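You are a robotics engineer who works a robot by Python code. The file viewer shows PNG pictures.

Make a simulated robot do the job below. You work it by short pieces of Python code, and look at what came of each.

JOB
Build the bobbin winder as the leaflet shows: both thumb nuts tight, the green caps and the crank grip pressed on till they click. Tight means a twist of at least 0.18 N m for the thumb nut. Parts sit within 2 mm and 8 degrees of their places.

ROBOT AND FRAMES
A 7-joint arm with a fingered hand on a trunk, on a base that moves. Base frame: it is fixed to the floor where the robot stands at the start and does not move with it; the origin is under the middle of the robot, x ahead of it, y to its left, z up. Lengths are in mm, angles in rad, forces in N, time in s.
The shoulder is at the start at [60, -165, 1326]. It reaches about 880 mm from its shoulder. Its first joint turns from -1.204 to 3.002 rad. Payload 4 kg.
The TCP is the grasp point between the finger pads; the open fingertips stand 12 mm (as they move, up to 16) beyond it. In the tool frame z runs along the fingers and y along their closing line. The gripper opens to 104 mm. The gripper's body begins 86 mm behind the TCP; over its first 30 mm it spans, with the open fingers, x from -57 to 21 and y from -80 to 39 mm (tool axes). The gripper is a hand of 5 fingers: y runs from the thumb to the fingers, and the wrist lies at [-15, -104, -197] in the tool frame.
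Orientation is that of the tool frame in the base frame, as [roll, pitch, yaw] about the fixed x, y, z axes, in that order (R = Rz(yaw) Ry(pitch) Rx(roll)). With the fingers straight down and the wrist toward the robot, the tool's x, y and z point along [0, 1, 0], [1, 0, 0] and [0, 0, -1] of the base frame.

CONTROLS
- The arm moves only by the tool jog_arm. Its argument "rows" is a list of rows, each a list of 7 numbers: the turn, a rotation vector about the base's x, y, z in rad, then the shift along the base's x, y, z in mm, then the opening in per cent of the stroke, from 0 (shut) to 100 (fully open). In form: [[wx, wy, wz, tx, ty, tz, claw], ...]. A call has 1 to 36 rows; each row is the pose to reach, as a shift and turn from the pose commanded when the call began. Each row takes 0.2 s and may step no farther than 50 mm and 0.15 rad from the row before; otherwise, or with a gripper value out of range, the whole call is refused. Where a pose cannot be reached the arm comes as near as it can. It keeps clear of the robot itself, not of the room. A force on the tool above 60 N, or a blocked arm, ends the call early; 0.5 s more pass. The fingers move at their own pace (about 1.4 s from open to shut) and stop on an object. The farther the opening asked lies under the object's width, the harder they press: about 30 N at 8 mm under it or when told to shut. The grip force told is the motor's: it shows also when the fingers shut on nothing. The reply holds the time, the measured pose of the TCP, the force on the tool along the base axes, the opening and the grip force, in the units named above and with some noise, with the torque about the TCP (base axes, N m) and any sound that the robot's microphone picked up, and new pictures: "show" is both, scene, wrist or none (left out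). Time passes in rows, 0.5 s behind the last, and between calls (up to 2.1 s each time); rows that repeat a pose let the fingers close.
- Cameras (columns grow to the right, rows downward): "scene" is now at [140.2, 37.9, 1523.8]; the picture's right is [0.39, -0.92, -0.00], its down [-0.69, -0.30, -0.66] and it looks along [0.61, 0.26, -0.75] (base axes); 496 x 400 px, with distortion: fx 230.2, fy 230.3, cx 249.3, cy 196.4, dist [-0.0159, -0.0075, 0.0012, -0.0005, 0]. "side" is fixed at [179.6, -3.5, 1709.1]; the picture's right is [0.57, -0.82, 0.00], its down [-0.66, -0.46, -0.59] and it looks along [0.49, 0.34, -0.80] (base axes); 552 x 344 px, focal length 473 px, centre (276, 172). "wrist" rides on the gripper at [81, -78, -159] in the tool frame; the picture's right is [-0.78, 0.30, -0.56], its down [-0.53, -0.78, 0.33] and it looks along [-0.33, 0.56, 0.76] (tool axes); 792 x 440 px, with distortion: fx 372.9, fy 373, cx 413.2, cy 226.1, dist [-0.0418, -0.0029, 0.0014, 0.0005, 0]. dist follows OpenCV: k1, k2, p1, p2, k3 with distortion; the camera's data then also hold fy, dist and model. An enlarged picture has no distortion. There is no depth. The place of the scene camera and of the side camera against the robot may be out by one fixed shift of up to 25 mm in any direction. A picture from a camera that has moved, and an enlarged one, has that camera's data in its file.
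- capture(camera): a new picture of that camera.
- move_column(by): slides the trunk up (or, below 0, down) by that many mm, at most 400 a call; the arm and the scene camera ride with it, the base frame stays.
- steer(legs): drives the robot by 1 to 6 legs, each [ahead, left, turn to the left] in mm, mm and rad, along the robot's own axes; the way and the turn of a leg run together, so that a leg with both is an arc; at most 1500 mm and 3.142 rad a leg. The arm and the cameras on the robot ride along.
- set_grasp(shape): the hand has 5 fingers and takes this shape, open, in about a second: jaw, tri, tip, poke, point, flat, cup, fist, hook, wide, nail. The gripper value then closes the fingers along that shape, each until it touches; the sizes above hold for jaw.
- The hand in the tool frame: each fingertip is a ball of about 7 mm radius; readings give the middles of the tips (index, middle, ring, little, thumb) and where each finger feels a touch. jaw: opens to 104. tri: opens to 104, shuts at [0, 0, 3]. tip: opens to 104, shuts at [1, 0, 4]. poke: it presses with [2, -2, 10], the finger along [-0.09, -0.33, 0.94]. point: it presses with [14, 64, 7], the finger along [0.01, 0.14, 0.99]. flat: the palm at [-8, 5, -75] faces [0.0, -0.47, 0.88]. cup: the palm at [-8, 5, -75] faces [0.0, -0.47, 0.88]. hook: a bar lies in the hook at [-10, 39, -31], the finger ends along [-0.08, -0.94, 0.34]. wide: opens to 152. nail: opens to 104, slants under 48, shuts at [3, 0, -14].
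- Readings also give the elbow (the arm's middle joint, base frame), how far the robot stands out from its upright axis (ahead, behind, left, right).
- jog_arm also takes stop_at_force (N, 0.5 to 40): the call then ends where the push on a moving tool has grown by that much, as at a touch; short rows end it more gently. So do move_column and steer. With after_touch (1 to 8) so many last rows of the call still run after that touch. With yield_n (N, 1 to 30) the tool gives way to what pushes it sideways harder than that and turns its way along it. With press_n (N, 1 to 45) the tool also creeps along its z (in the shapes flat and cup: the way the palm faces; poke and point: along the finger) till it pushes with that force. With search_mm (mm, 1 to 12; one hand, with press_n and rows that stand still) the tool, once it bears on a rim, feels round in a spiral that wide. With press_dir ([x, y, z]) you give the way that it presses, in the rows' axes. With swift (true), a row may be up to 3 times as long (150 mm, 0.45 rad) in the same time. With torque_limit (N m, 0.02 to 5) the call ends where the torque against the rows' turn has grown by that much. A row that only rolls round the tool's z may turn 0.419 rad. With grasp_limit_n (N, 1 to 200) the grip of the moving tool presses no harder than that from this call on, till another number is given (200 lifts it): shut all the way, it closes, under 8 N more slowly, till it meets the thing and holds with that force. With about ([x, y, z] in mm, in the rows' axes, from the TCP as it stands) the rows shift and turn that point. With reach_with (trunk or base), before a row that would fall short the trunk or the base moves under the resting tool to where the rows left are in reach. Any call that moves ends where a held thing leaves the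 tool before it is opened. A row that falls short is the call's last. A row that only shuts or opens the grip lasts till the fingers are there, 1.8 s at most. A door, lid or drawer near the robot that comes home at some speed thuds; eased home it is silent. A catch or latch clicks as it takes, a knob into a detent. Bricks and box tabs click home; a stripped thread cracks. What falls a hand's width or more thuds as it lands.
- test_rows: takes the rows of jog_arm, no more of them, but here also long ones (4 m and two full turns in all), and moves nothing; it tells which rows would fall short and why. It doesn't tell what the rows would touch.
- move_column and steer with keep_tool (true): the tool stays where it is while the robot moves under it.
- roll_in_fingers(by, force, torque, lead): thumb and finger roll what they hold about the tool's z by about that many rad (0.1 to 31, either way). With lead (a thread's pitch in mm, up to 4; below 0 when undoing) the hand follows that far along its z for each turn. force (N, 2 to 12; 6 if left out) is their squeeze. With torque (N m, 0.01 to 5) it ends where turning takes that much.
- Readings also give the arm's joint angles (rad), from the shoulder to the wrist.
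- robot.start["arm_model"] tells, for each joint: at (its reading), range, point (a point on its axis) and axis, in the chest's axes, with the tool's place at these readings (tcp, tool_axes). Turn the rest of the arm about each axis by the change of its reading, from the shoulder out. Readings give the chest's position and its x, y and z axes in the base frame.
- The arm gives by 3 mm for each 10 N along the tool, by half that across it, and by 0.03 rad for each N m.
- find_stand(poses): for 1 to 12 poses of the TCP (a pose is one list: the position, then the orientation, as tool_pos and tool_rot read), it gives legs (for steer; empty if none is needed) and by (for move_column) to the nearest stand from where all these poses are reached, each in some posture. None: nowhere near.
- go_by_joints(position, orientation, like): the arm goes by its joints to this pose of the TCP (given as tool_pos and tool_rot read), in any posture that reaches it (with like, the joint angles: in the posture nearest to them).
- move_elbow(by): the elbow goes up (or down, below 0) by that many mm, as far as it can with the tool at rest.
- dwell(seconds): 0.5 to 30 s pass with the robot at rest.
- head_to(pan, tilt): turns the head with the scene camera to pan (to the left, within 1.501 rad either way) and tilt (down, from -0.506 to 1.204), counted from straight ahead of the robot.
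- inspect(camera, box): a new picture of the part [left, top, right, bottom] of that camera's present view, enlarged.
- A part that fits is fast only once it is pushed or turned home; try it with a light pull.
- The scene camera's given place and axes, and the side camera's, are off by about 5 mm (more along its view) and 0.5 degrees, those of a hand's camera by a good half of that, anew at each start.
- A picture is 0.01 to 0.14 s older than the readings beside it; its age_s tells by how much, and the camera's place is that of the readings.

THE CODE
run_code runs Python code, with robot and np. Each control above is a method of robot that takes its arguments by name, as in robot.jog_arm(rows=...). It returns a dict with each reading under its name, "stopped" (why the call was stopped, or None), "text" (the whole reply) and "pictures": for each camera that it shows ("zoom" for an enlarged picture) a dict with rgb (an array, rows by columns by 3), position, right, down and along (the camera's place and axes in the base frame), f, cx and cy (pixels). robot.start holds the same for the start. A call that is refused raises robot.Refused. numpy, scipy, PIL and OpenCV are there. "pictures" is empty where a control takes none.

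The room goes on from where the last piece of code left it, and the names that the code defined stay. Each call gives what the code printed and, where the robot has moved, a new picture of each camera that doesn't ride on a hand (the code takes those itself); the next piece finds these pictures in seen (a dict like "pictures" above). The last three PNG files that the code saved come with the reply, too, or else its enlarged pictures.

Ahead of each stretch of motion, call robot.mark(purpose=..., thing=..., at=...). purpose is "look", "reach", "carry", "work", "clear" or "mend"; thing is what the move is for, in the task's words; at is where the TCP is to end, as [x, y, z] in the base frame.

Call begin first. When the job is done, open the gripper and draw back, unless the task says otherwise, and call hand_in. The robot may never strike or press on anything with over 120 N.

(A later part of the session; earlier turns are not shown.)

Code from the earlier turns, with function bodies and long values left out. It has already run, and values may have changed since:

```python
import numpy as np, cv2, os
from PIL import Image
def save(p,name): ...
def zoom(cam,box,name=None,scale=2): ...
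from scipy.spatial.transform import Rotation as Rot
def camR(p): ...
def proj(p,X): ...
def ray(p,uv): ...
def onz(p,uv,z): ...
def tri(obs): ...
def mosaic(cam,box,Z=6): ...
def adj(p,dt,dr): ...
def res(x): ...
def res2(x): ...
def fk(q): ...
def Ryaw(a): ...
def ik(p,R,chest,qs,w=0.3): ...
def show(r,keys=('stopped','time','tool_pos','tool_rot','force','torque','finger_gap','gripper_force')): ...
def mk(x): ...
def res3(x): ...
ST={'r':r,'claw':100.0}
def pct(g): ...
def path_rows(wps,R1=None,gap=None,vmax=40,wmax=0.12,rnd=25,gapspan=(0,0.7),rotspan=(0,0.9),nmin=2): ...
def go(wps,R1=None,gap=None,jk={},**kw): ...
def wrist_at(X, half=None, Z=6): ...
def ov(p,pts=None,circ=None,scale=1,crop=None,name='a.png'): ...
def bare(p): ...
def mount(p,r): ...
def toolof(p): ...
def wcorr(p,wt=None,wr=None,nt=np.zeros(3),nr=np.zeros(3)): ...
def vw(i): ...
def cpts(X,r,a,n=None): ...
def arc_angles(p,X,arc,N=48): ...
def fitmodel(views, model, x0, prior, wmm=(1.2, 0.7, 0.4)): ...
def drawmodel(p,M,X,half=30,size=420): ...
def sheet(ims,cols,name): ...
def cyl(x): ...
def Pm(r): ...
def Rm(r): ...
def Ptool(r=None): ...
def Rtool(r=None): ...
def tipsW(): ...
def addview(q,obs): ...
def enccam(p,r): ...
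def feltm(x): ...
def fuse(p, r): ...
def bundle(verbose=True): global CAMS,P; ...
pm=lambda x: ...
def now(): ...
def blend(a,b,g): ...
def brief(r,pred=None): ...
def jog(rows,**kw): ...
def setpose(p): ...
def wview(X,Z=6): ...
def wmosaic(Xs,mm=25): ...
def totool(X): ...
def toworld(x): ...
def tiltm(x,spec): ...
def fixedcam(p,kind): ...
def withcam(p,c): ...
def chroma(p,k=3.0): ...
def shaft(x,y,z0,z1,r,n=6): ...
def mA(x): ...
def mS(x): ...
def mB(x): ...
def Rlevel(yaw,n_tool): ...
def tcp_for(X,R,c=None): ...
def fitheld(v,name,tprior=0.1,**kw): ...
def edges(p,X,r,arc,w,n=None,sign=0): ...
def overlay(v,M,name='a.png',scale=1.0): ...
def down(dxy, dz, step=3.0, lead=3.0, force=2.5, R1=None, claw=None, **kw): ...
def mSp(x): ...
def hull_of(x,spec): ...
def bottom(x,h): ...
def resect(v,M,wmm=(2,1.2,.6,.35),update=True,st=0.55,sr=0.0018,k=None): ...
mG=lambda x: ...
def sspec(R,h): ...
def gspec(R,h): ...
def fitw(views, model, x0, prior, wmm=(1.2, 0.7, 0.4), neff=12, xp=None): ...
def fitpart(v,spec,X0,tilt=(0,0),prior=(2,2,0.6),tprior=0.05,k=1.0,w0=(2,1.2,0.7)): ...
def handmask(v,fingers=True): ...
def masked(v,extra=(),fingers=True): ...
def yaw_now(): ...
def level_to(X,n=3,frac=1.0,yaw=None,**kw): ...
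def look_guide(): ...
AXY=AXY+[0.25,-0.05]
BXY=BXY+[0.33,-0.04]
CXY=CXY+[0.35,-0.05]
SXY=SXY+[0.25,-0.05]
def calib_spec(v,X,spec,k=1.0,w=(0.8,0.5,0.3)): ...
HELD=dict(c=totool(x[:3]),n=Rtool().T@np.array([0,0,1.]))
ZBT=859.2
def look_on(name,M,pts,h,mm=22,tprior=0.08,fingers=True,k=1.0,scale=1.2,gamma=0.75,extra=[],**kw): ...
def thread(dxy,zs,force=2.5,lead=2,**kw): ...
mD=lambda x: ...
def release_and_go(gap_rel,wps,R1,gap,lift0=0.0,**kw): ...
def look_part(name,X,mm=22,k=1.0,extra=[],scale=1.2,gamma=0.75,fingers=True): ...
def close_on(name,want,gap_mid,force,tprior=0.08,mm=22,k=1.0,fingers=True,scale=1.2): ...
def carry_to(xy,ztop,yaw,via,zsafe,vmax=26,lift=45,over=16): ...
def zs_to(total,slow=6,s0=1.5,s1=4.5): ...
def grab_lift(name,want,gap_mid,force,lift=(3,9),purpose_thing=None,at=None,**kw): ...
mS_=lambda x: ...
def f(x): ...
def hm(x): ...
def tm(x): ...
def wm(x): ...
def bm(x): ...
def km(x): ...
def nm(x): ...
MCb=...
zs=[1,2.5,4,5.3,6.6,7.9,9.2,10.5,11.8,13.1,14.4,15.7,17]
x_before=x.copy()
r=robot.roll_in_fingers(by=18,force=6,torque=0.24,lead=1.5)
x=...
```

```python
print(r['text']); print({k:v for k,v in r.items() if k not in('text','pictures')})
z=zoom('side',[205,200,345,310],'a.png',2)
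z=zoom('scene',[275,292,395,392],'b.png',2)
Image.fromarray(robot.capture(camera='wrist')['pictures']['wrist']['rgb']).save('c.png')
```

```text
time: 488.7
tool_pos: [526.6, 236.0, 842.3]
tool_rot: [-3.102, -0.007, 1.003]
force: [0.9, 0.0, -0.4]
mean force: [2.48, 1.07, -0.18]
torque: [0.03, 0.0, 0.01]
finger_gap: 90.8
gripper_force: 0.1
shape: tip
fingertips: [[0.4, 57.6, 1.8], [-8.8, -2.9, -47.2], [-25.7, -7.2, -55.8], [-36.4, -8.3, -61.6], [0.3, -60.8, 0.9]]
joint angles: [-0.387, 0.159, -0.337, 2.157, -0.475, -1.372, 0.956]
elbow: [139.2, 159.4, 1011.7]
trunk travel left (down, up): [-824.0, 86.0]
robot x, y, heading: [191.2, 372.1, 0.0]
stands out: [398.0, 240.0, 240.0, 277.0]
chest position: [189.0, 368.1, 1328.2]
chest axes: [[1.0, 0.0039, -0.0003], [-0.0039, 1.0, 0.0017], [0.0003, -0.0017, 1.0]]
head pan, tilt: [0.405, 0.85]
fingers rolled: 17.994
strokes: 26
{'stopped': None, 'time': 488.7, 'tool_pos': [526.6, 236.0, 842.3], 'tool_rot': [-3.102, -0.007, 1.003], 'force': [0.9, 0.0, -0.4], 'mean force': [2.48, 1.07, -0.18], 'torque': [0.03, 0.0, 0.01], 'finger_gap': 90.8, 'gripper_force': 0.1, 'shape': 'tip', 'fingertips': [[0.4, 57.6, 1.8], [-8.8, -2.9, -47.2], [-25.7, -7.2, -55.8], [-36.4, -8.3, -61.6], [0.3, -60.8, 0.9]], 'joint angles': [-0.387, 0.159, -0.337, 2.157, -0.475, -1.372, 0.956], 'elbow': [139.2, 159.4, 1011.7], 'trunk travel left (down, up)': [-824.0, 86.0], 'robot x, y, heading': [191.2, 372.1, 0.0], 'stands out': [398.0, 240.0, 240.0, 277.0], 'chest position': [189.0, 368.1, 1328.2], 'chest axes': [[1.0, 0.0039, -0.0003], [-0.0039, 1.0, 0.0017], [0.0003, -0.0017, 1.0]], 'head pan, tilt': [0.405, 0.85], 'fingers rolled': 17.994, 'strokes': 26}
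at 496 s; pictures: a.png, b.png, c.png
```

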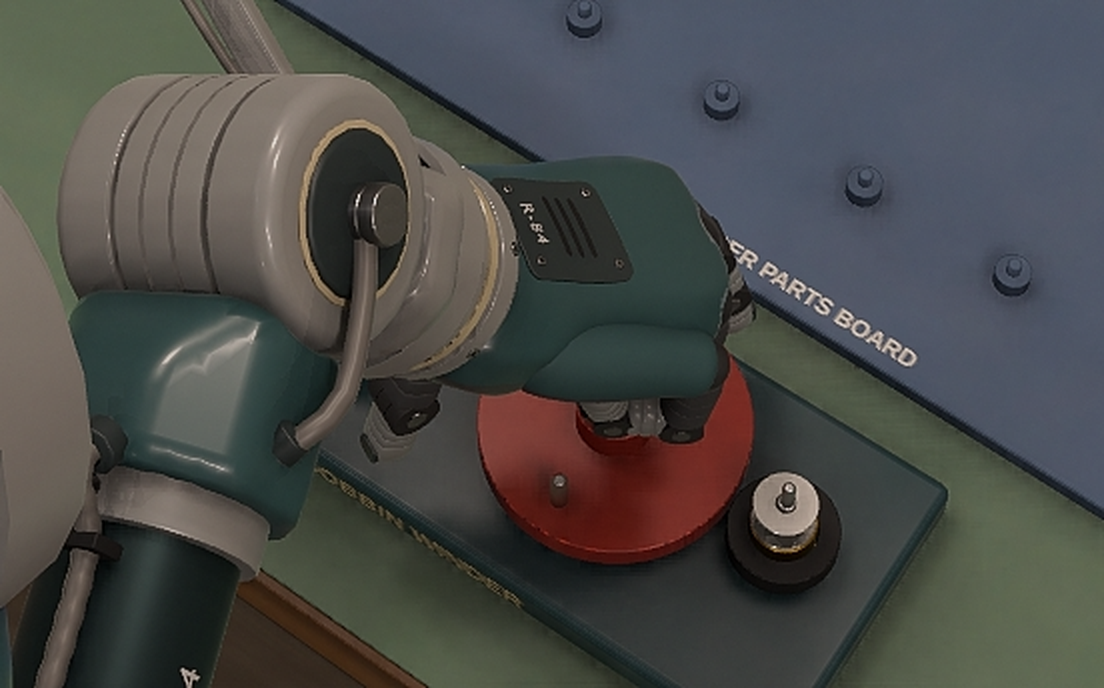

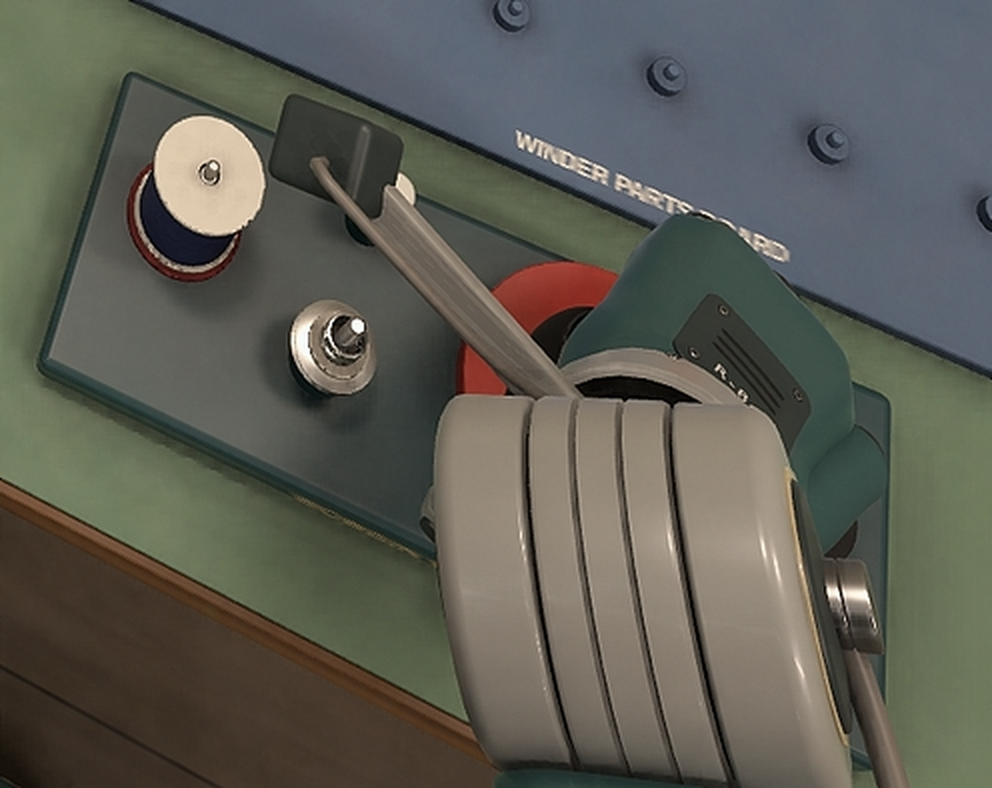

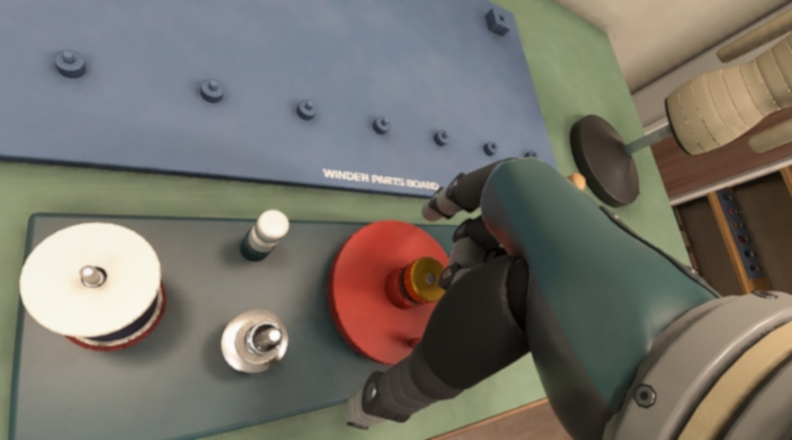

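```python
N1=np.array([852.5,408.2,804.0]); R1=Ryaw(42); T=N1-R1@np.array([0.5,0,3.0]); p=Ptool()
rows=path_rows([p+[0,0,40],[690,320,885],T+[0,0,42],T],R1,gap=36,vmax=36,rnd=22,gapspan=(0.08,0.5),rotspan=(0.08,0.75))
print(len(rows)); print(robot.test_rows(rows=rows)['text'])
cam=np.array([p+np.array(q[3:6])+Rot.from_rotvec(q[:3]).as_matrix()@Rtool()@np.array([81,-78,-159.]) for q in rows]); print(np.round(cam))
```

```text
24
every row is in reach
fingertips at the last pose, as now bent (base frame): [[897.0, 447.0, 805.0], [857.0, 400.0, 854.0], [865.0, 385.0, 863.0], [872.0, 376.0, 869.0], [809.0, 368.0, 805.0]]
[[ 508.  340. 1012.]
 [ 508.  340. 1020.]
 [ 509.  341. 1032.]
 [ 514.  344. 1043.]
 [ 520.  350. 1046.]
 [ 528.  356. 1046.]
 [ 537.  362. 1046.]
 [ 547.  367. 1046.]
 [ 558.  372. 1046.]
 [ 571.  375. 1046.]
 [ 585.  378. 1046.]
 [ 600.  380. 1044.]
 [ 616.  381. 1040.]
 [ 633.  382. 1034.]
 [ 651.  382. 1029.]
 [ 669.  381. 1024.]
 [ 688.  387. 1020.]
 [ 706.  397. 1016.]
 [ 722.  406. 1012.]
 [ 735.  413. 1005.]
 [ 740.  416.  992.]
 [ 741.  416.  981.]
 [ 741.  416.  972.]
 [ 741.  416.  966.]]
at 498 s; pictures: scene, side
```

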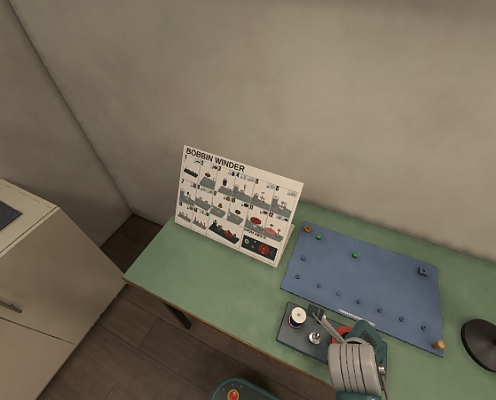

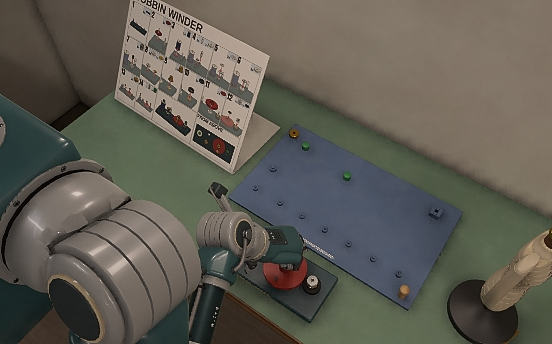

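```python
robot.mark(purpose='reach',thing='thumb nut for B',at=list(map(float,T-[0,0,4])))
r=jog(rows)
v,x=look_part('nut',N1,mm=26,k=1.5,gamma=0.7); print(ST['r']['fingertips'])
```

```text
t=504.7 P=[853.26 407.93 806.71] dev=[ 0.85  0.2  -0.58] yaw=41.94 tilt=[-0.02  0.14] F=[-0.7, 0.5, -0.3] T=[0.0, 0.02, 0.01] gap=36.5 gf=0.1 tips=[0.9, 23.6, 4.3],[0.4, -24.8, 2.8] q=[ 0.76  0.   -0.64  0.67  0.74 -0.74 -0.49] cz=1327.6
part [851.96 407.66 803.67] 0.83 in tool [ 0.66 -1.15  3.04] tips mid [ 0.65 -0.6   3.55]
[[0.9, 23.6, 4.3], [-8.8, -2.9, -47.2], [-25.2, -7.4, -55.4], [-36.4, -8.3, -61.6], [0.4, -24.8, 2.8]]
at 505 s; pictures: scene, side, a.png
```

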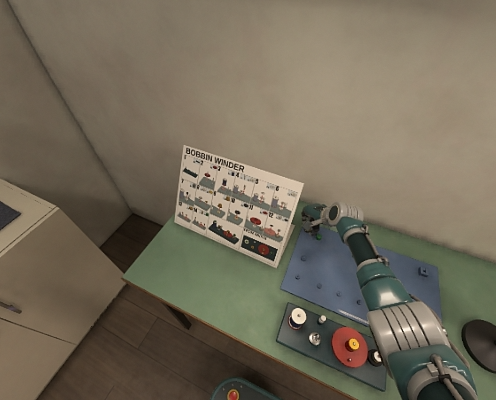

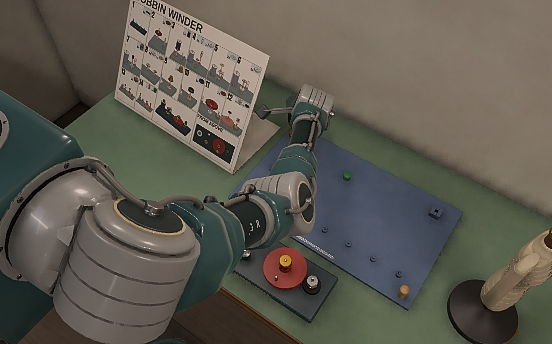

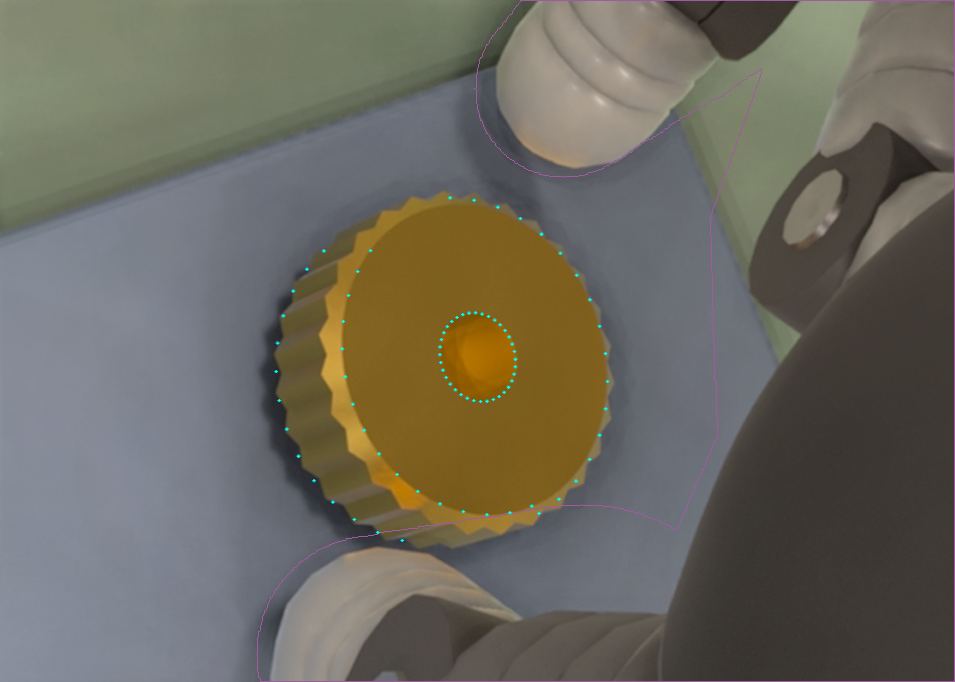

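```python
out=grab_lift('nut',[0.5,0.0,-0.9],31,6,purpose_thing='thumb nut onto B',at=[511.4,307,863],k=1.5,mm=26,scale=1.1)
```

```text
t=506.4 P=[852.65 407.31 802.94] dev=[0.72 0.04 0.35] yaw=41.89 tilt=[0.   0.21] F=[0.3, 0.2, -0.9] T=[-0.02, 0.01, 0.0] gap=24.7 gf=5.4 tips=[0.3, 16.7, 3.1],[0.5, -19.0, 3.0] q=[ 0.76  0.   -0.64  0.66  0.74 -0.74 -0.5 ] cz=1327.6
   >> touch: [[0.8, 13.1, 4.4], -, -, -, [-0.1, -12.9, 2.5]]
held [851.92 407.11 803.44] tilt deg [-0.4  -1.02] q 0.88 in tool [ 0.35 -0.68 -0.5 ] change [-0.38 -0.4   0.22]
t=507.3 P=[852.69 407.99 811.98] dev=[0.08 1.36 0.08] yaw=41.86 tilt=[-0.01  0.24] F=[-0.1, 0.4, -0.7] T=[-0.05, 0.0, 0.01] gap=24.7 gf=5.6 tips=[0.3, 16.7, 3.1],[0.5, -19.0, 3.0] q=[ 0.75  0.01 -0.65  0.71  0.73 -0.77 -0.47] cz=1327.6
   >> touch: [[0.2, 12.5, 4.7], -, -, -, [-0.1, -12.8, 3.5]]
held [852.15 407.88 812.38] tilt deg [-0.65 -1.05] q 0.93 in tool [ 0.29 -0.48 -0.4 ] change [-0.06  0.2   0.1 ]
bottom [852.19 407.95 808.38]
at 507 s; pictures: scene, side, a.png
```

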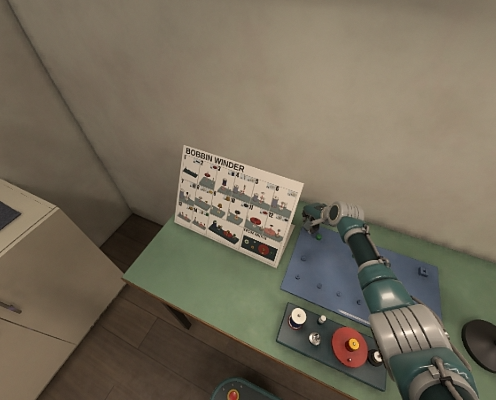

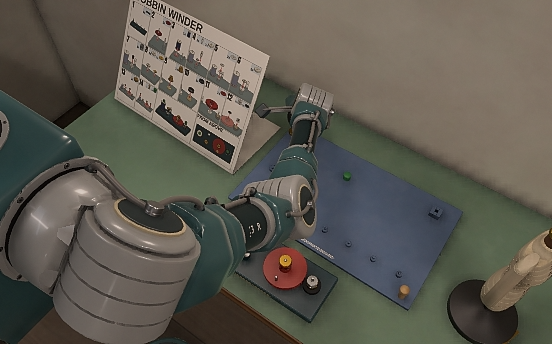

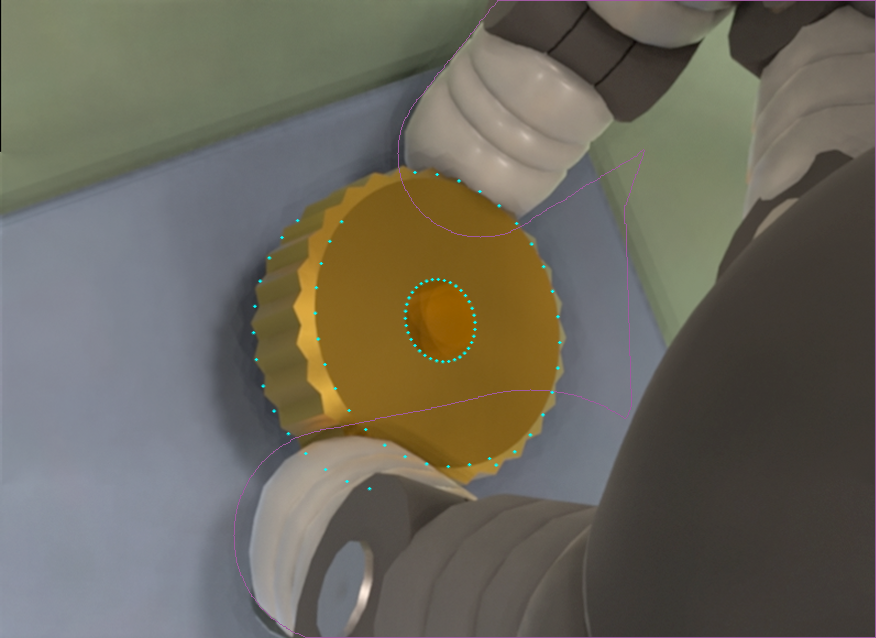

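```python
r=carry_to(BXY,877.4,5,[680,345],890,vmax=30,lift=45,over=13)
MB2=[([*BXY,799.4],10.9,[(100,260)])]+shaft(*BXY,803,808,10.95,2)+[([*SXY,799.6],7.9,[(100,260)]),([*AXY,870.5],1.35,'all')]
v,x=look_on('nut',MB2,[[*BXY,800],[*AXY,870],[*SXY,800]],13.5,mm=20,k=1.5,scale=0.85,extra=shaft(*BXY,848,853,2.95,3))
```

```text
t=512.5 P=[511.83 306.53 876.93] dev=[-0.18 -0.38 -0.14] yaw=5.09 tilt=[-0.95 -0.19] F=[0.4, -0.8, -0.6] T=[0.0, 0.0, -0.01] gap=24.4 gf=6.3 tips=[0.3, 16.7, 3.1],[0.5, -19.0, 3.0] q=[-0.26  0.46 -0.62  2.28 -0.2  -1.3   0.7 ] cz=1329.2
   >> touch: [[1.7, 13.7, 3.7], -, -, -, [-1.3, -12.5, 3.3]]
resect: tool shift [ 0.05 -0.44 -0.51] rot mrad [-1.19 -1.51  1.18] N 92 inliers 0.83
held [511.42 306.53 876.94] tilt deg [0.31 0.19] q 0.78 in tool [ 0.49 -0.43 -0.52] change [ 0.2   0.05 -0.13]
bottom [511.35 306.49 863.44]
at 513 s; pictures: scene, side, a.png
```

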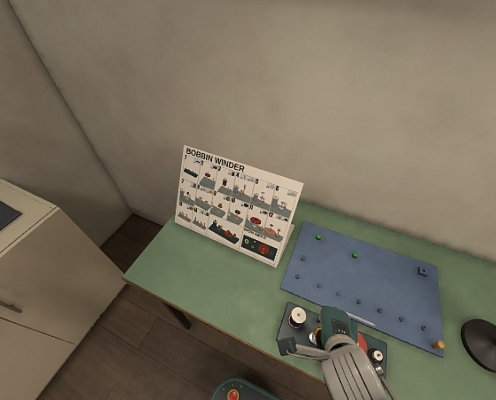

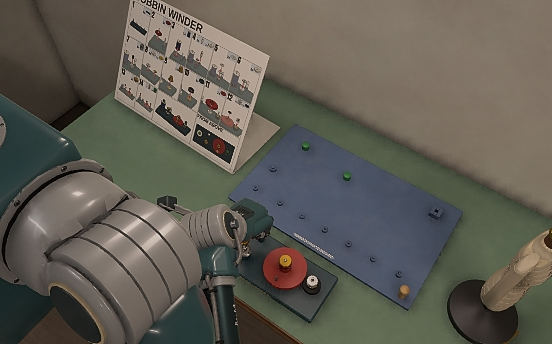

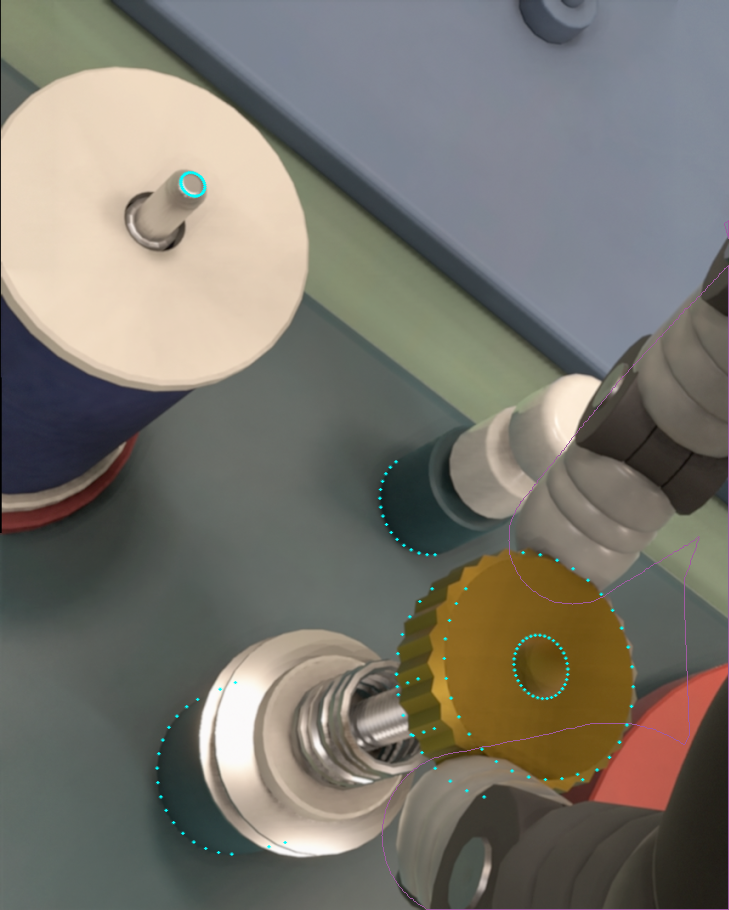

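```python
zs=[1,2.5,4,5.4,6.8,8.3,9.8,11.2,12.5,13.7,14.8,15.9,17]
r=thread([0.08,0.45],zs,lead=2,force=2.5)
v,x=look_on('nut',MB2,[[*BXY,800],[*AXY,870],[*SXY,800]],13.5,mm=20,k=1.5,scale=0.9,extra=[([*BXY,ZBT],1.9,'all')])
```

```text
t=515.4 P=[511.19 306.59 860.28] dev=[-1.56  0.11  1.73] yaw=5.16 tilt=[-0.85 -0.12] F=[-0.8, 0.3, 2.8] T=[-0.02, 0.02, 0.01] gap=23.3 gf=5.7 tips=[-0.3, 18.1, 4.0],[-0.5, -17.6, 2.4] q=[-0.27  0.46 -0.62  2.24 -0.22 -1.25  0.72] cz=1329.2
   >> touch: [[1.0, 14.0, 4.1], -, -, -, [-1.1, -13.9, 1.4]]
resect: tool shift [ 0.52 -0.5   0.08] rot mrad [-1.29 -1.25  0.46] N 91 inliers 0.8
held [511.93 306.66 860.85] tilt deg [-0.88 -0.35] q 0.69 in tool [ 0.55  0.26 -0.49] change [0.06 0.69 0.03]
bottom [512.14 306.74 847.35]
at 515 s; pictures: scene, side, a.png
```

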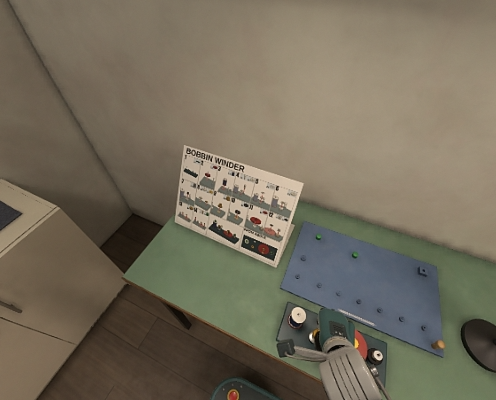

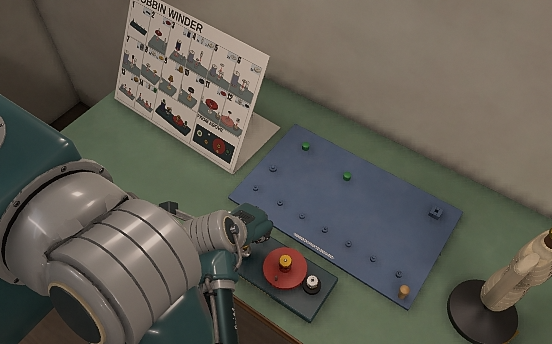

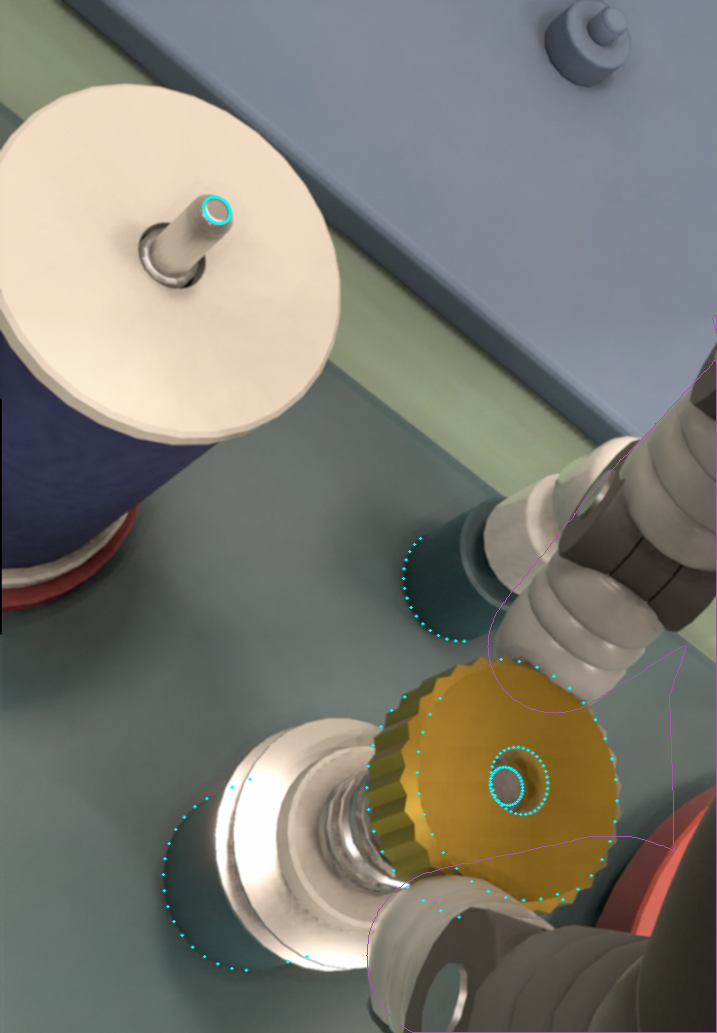

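```python
robot.mark(purpose='work',thing='screw the thumb nut on B tight',at=[511.6,306.2,858])
x_before=x.copy()
r=robot.roll_in_fingers(by=6.3,force=7,torque=0.06,lead=1.5); ST['claw']=pct(r['finger_gap']); brief(r)
HELD['c']=totool([*BXY,x_before[2]-1.5]); HELD['n']=Rtool().T@np.array([0,0,1.])
v,x=look_on('nut',MB2,[[*BXY,800],[*AXY,870],[*SXY,800]],13.5,mm=20,k=1.5,scale=0.9,extra=[([*BXY,ZBT],1.9,'all')],prior=(0.4,0.4,1.5))
```

```text
t=537.9 P=[512.33 306.5  858.68] dev=None yaw=5.17 tilt=[-0.95  0.04] F=[-0.4, 0.6, -0.7] T=[0.01, 0.02, 0.0] gap=28.3 gf=0.0 tips=[9.0, 20.6, 4.0],[-8.5, -20.4, 3.3] q=[-0.27  0.46 -0.62  2.23 -0.22 -1.24  0.72] cz=1329.2
   >> fingers rolled: 6.336
   >> strokes: 11
resect: tool shift [-0.49 -0.26 -0.52] rot mrad [-2.97 -1.51  1.4 ] N 84 inliers 0.83
held [511.41 306.76 860.28] tilt deg [0.36 0.02] q 0.66 in tool [ 0.57 -0.42 -2.11] change [ 0.02  0.45 -1.46]
bottom [511.33 306.76 846.78]
at 538 s; pictures: scene, side, a.png
```

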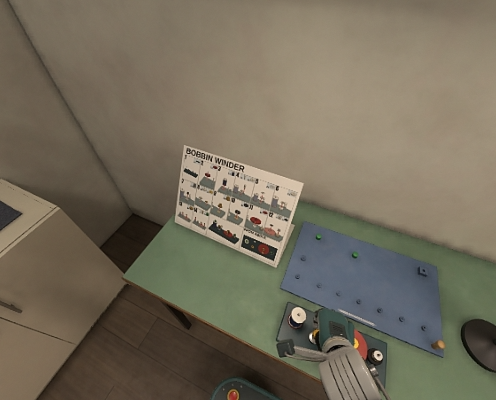

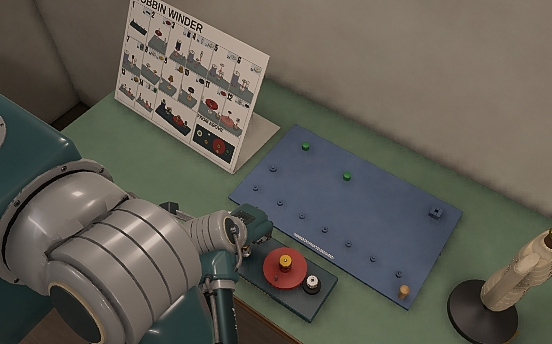

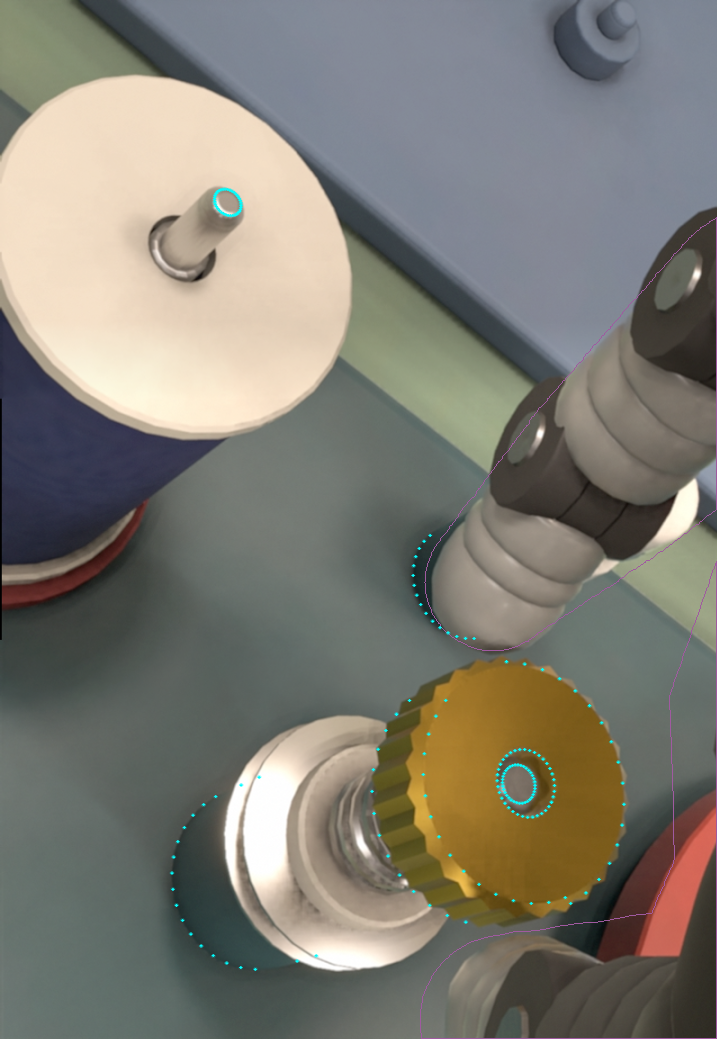

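```python
def nutdepth(v,XY,zt,z0):
    w=dict(v); w['mask']=None; vc=chroma(w,2.0)
    def m(x): return [([x[0],x[1],zt],x[3],[(-100,100)]),([x[0],x[1],x[2]],3.34,'all'),([x[0],x[1],x[2]],11.63,[(120,240)])]
    xx,q=fitmodel([vc],m,[*XY,z0,1.9],[1,1,1.5,.1],wmm=(.6,.4,.25)); print('nut top - stud top',round(xx[2]-zt,2),xx,round(q,2))
    u=proj(v,[[xx[0],xx[1],xx[2]]])[0]; im=overlay(w,m(xx),None,3.0); u=(u*3).astype(int); Image.fromarray(im[max(0,u[1]-300):u[1]+300,max(0,u[0]-400):u[0]+300]).save('b.png'); return xx
nd=nutdepth(v,BXY,ZBT,860.3)
r=robot.roll_in_fingers(by=12.6,force=7,torque=0.06,lead=1.0); ST['claw']=pct(r['finger_gap']); brief(r)
HELD['c']=totool([*BXY,nd[2]-r['fingers rolled']/6.28]); HELD['n']=Rtool().T@np.array([0,0,1.])
v,x=look_on('nut',MB2,[[*BXY,800],[*AXY,870],[*SXY,800]],13.5,mm=20,k=1.5,scale=0.9,extra=[([*BXY,ZBT],1.9,'all')],prior=(0.4,0.4,1.5))
nd=nutdepth(v,BXY,ZBT,x[2])
```

```text
nut top - stud top 0.91 [511.56 306.71 860.11   2.07] 0.6
t=576.2 P=[510.92 305.89 856.27] dev=None yaw=5.20 tilt=[-0.95 -0.03] F=[-0.2, -0.3, -0.2] T=[0.01, -0.01, 0.0] gap=26.8 gf=0.1 tips=[5.8, 20.0, 4.3],[-5.8, -21.3, 3.7] q=[-0.28  0.46 -0.62  2.22 -0.22 -1.24  0.72] cz=1329.2
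   >> mean force: [-0.45, -0.24, 0.04]
   >> fingers rolled: 12.619
   >> strokes: 18
resect: tool shift [ 0.71  0.41 -0.11] rot mrad [-1.95 -1.85  0.93] N 89 inliers 0.69
held [511.32 306.73 857.82] tilt deg [0.44 0.51] q 0.75 in tool [ 0.45 -0.29 -1.66] change [-0.57 -0.87  0.18]
bottom [511.22 306.61 844.32]
nut top - stud top -2.06 [511.75 306.44 857.14   1.94] 0.64
at 576 s; pictures: scene, side, a.png, b.png
```

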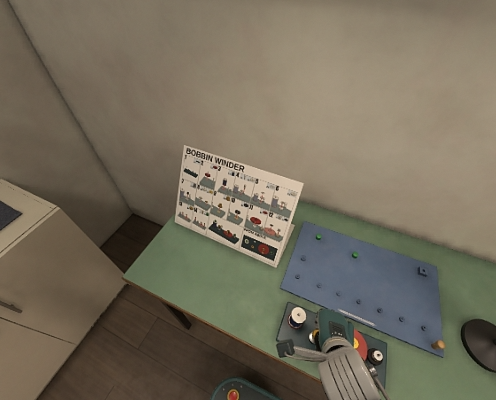

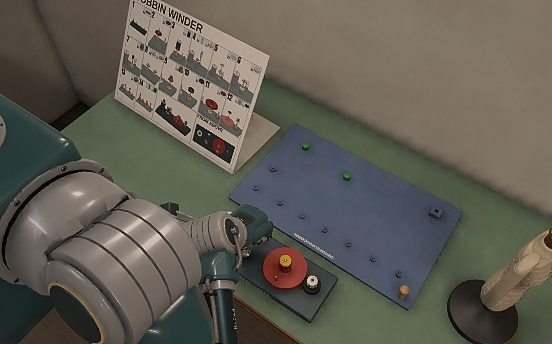

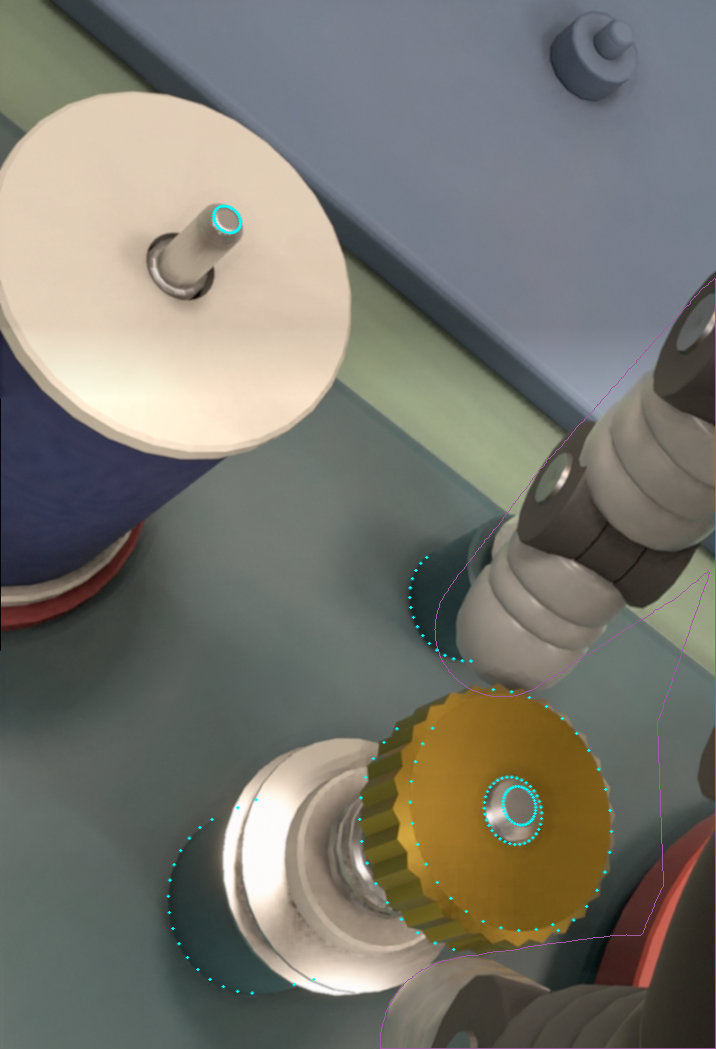

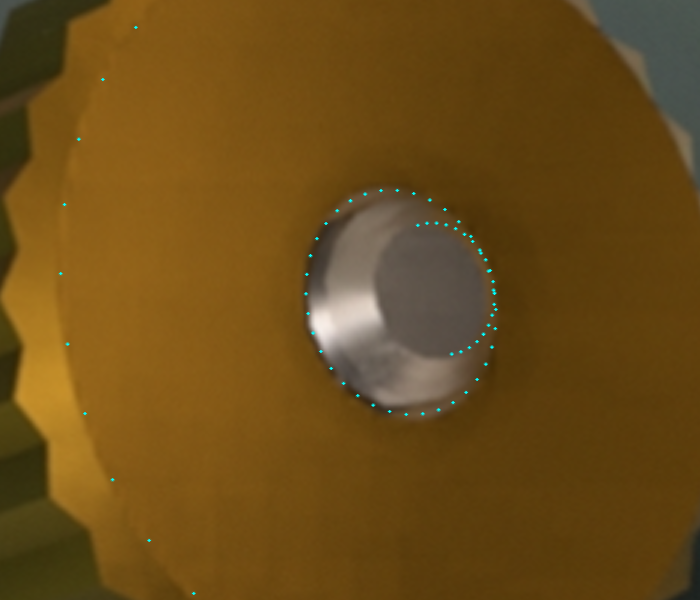

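```python
zprev=x[2]
r=robot.roll_in_fingers(by=9.4,force=7,torque=0.06,lead=1.0); ST['claw']=pct(r['finger_gap']); brief(r)
HELD['c']=totool([*BXY,zprev-r['fingers rolled']/6.28]); HELD['n']=Rtool().T@np.array([0,0,1.])
v,x=look_on('nut',MB2,[[*BXY,800],[*AXY,870],[*SXY,800]],13.5,mm=20,k=1.5,scale=0.9,extra=[([*BXY,ZBT],1.9,'all')],prior=(0.4,0.4,1.5))
nd=nutdepth(v,BXY,ZBT,x[2])
```

```text
t=583.5 P=[511.04 305.96 856.38] dev=None yaw=5.20 tilt=[-0.94 -0.03] F=[0.1, 0.3, 0.5] T=[-0.01, 0.0, 0.0] gap=28.8 gf=0.0 tips=[-0.1, 21.8, 4.1],[-0.1, -21.6, 3.8] q=[-0.28  0.46 -0.62  2.22 -0.22 -1.24  0.72] cz=1329.2
   >> mean force: [-1.16, -0.27, 0.0]
   >> fingers rolled: 1.414
   >> strokes: 2
   >> stopped: the twist at the wrist rose to the torque asked for
resect: tool shift [ 0.72  0.35 -0.08] rot mrad [-1.75 -1.82  0.84] N 94 inliers 0.74
held [511.51 306.74 857.6 ] tilt deg [ 0.75 -0.25] q 0.61 in tool [ 0.44 -0.23 -1.3 ] change [-0.51 -0.68 -0.08]
bottom [511.33 306.8  844.1 ]
nut top - stud top -2.1 [511.73 306.37 857.1    1.93] 0.62
at 584 s; pictures: scene, side, a.png, b.png
```

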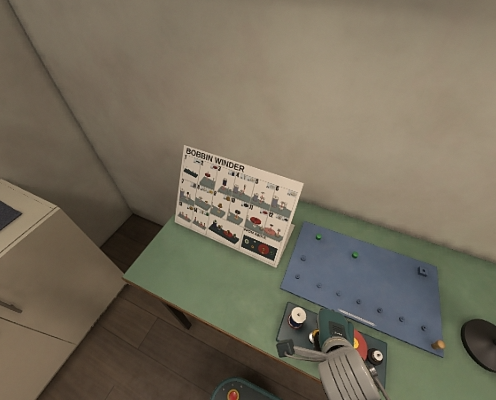

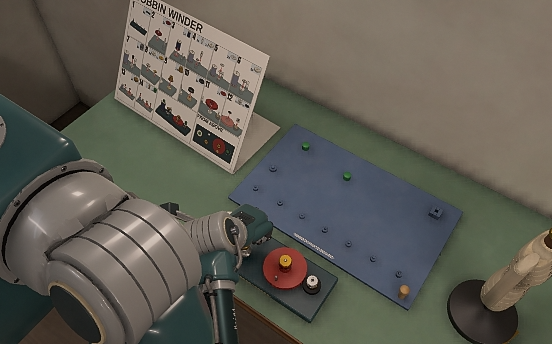

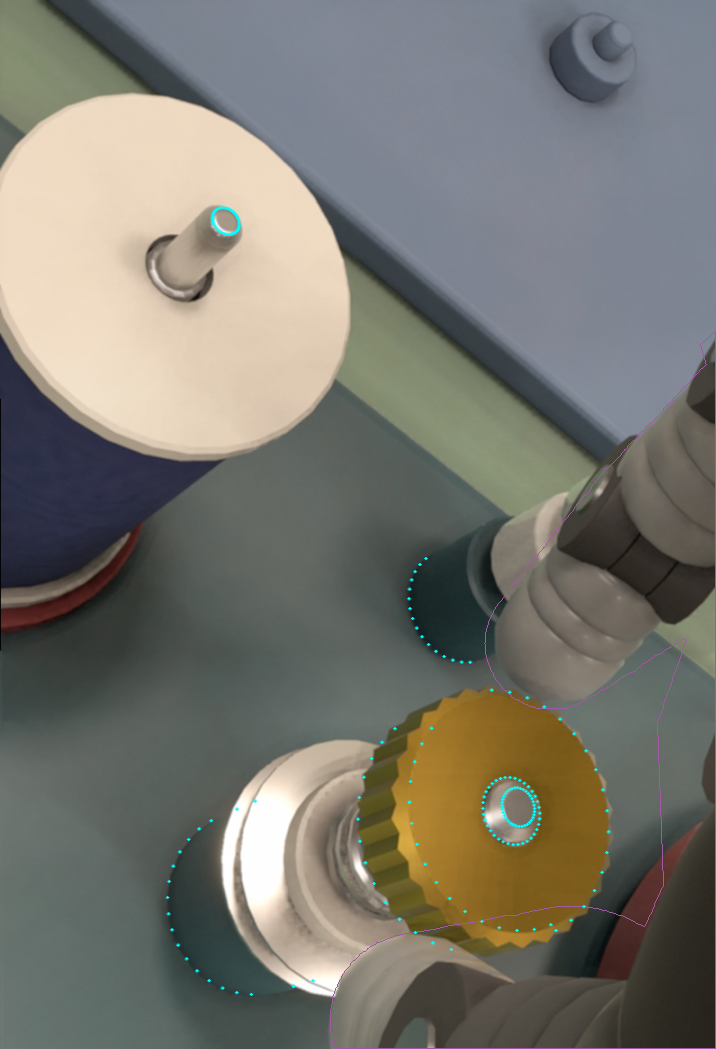

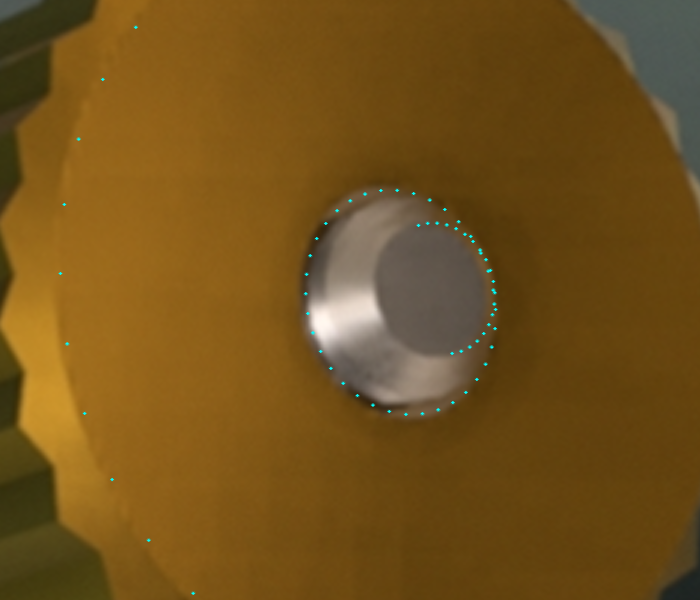

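```python
r=jog([[0,0,0,0,0,0,0]],grasp_limit_n=26); print(r['fingertips'])
ab=(np.r_[x[:2],Ptool()[2]]-Ptool()); print('about',ab)
rows=[[0,0,-0.04*i,0,0,0,0] for i in range(1,19)]
r=jog(rows,torque_limit=0.25,about=list(map(float,ab))); print(r['text'])
```

```text
t=584.8 P=[511.37 306.14 856.14] dev=[-0.77 -0.35 -0.3 ] yaw=5.23 tilt=[-0.85 -0.12] F=[0.7, -0.5, -0.2] T=[0.02, -0.01, 0.06] gap=16.4 gf=25.3 tips=[1.3, 16.3, 3.6],[-1.1, -17.2, 3.1] q=[-0.28  0.46 -0.63  2.22 -0.22 -1.23  0.72] cz=1329.2
   >> mean force: [-0.02, -0.06, 0.15]
   >> touch: [[0.1, 12.2, 3.8], -, -, -, [0.9, -12.9, 2.6]]
[[1.3, 16.3, 3.6], [-8.4, -4.1, -52.4], [-23.6, -6.6, -61.4], [-36.4, -8.1, -66.2], [-1.1, -17.2, 3.1]]
about [0.14 0.6  0.  ]
t=589.7 P=[510.44 306.75 855.72] dev=None yaw=-35.90 tilt=[-0.73  0.54] F=[0.5, -0.5, -0.6] T=[-0.01, 0.02, 0.18] gap=16.8 gf=26.5 tips=[0.1, 15.5, 3.9],[1.1, -17.4, 2.8] q=[-0.23  0.23 -0.71  2.13 -0.6  -1.65  1.27] cz=1328.7
   >> touch: [[-0.2, 11.6, 4.1], -, -, -, [0.6, -11.3, 2.6]]
time: 589.7
tool_pos: [510.4, 306.5, 856.4]
tool_rot: [-3.126, 0.0, 0.944]
force: [0.5, -0.5, -0.6]
torque: [-0.01, 0.02, 0.18]
finger_gap: 16.8
gripper_force: 26.5
shape: tip
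fingertips: [[0.1, 15.5, 3.9], [-8.4, -2.3, -58.6], [-25.0, -3.7, -66.5], [-36.3, -5.7, -70.9], [1.1, -17.4, 2.8]]
touch: [[-0.2, 11.6, 4.1], -, -, -, [0.6, -11.3, 2.6]]
joint angles: [-0.227, 0.227, -0.709, 2.126, -0.6, -1.648, 1.271]
elbow: [190.6, 142.4, 1001.4]
joints allow a turn about the tool's z of: [0.873, -5.934]
trunk travel left (down, up): [-824.0, 86.0]
robot x, y, heading: [191.2, 372.1, 0.0]
stands out: [367.0, 240.0, 240.0, 302.0]
chest position: [188.9, 367.8, 1328.7]
chest axes: [[1.0, 0.0038, -0.0005], [-0.0038, 1.0, 0.0016], [0.0005, -0.0016, 1.0]]
head pan, tilt: [0.405, 0.85]
at 590 s; pictures: scene, side
```

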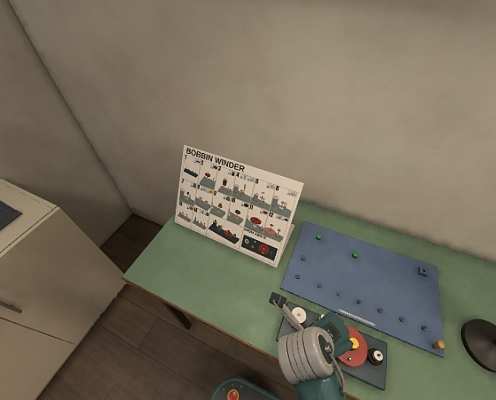

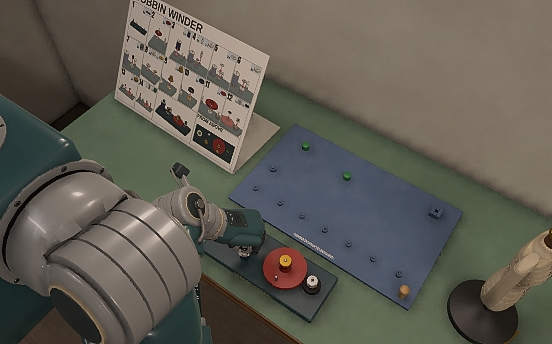

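```python
def knurl(v,X,name=None):
    # unwrap the ring of the knurl's top edge; angle in the world
    a=np.radians(np.arange(0,360,0.25)); out=[]
    for rr in np.arange(11.0,13.6,0.1):
        U=proj(v,cpts(np.array(X)+[0,0,-0.6-(rr-11.6)*0.45],rr,a)); out.append(cv2.remap(v['rgb'],U[:,0].astype(np.float32)[None],U[:,1].astype(np.float32)[None],cv2.INTER_LINEAR)[0])
    out=np.array(out); d=np.array(X)-v['position']; a0=np.arctan2(d[1],d[0])+np.pi
    w=np.exp(-0.5*(np.angle(np.exp(1j*(a-a0)))/0.45)**2); s=out[12:18].astype(float).mean((0,2)); s=s-cv2.GaussianBlur(s[None],(0,0),40)[0]
    Z={n:(w*s*np.exp(-1j*n*a)).sum() for n in range(20,44)}; nb=max(Z,key=lambda n:abs(Z[n]))
    return out,Z,nb,a0
v_old=v; x_old=x.copy()
o1,Z1,n1,a1=knurl(v_old,x_old[:3])
HELD['c']=totool([*BXY,857.5]); HELD['n']=Rtool().T@np.array([0,0,1.])
v,x=look_on('nut',[([*BXY,799.4],10.9,[(100,260)]),([*SXY,799.6],7.9,[(100,260)]),([*AXY,870.5],1.35,'all')],[[*BXY,800],[*AXY,870],[*SXY,800]],13.5,mm=20,k=1.5,scale=0.9,extra=[([*BXY,ZBT],1.9,'all')],prior=(0.6,0.6,1.0))
o2,Z2,n2,a2=knurl(v,x[:3]); print(n1,n2,np.degrees([a1,a2]),{n:round(abs(Z1[n])) for n in range(26,36)},{n:round(abs(Z2[n])) for n in range(26,36)})
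Image.fromarray(np.vstack([cv2.resize(o,(1440,130)) for o in (o1,o2)])).save('b.png')
c=robot.capture(camera='wrist'); print([k for k in c]); print(c['text'])
```

```text
resect: tool shift [ 0.74 -0.61  0.26] rot mrad [ 0.04 -0.35 -0.17] N 90 inliers 0.74
held [511.44 306.71 857.84] tilt deg [-0.16  1.25] q 0.69 in tool [ 0.62 -0.16 -1.86] change [-0.13 -0.81 -0.07]
bottom [511.48 306.42 844.34]
28 27 [139.9   98.87] {26: 1188, 27: 1413, 28: 1491, 29: 1382, 30: 1141, 31: 872, 32: 655, 33: 506, 34: 399, 35: 308} {26: 1293, 27: 1411, 28: 1370, 29: 1179, 30: 894, 31: 599, 32: 386, 33: 328, 34: 355, 35: 371}
['stopped', 'text', 'taken', 'pictures']
taken
at 590 s; pictures: a.png, b.png
```

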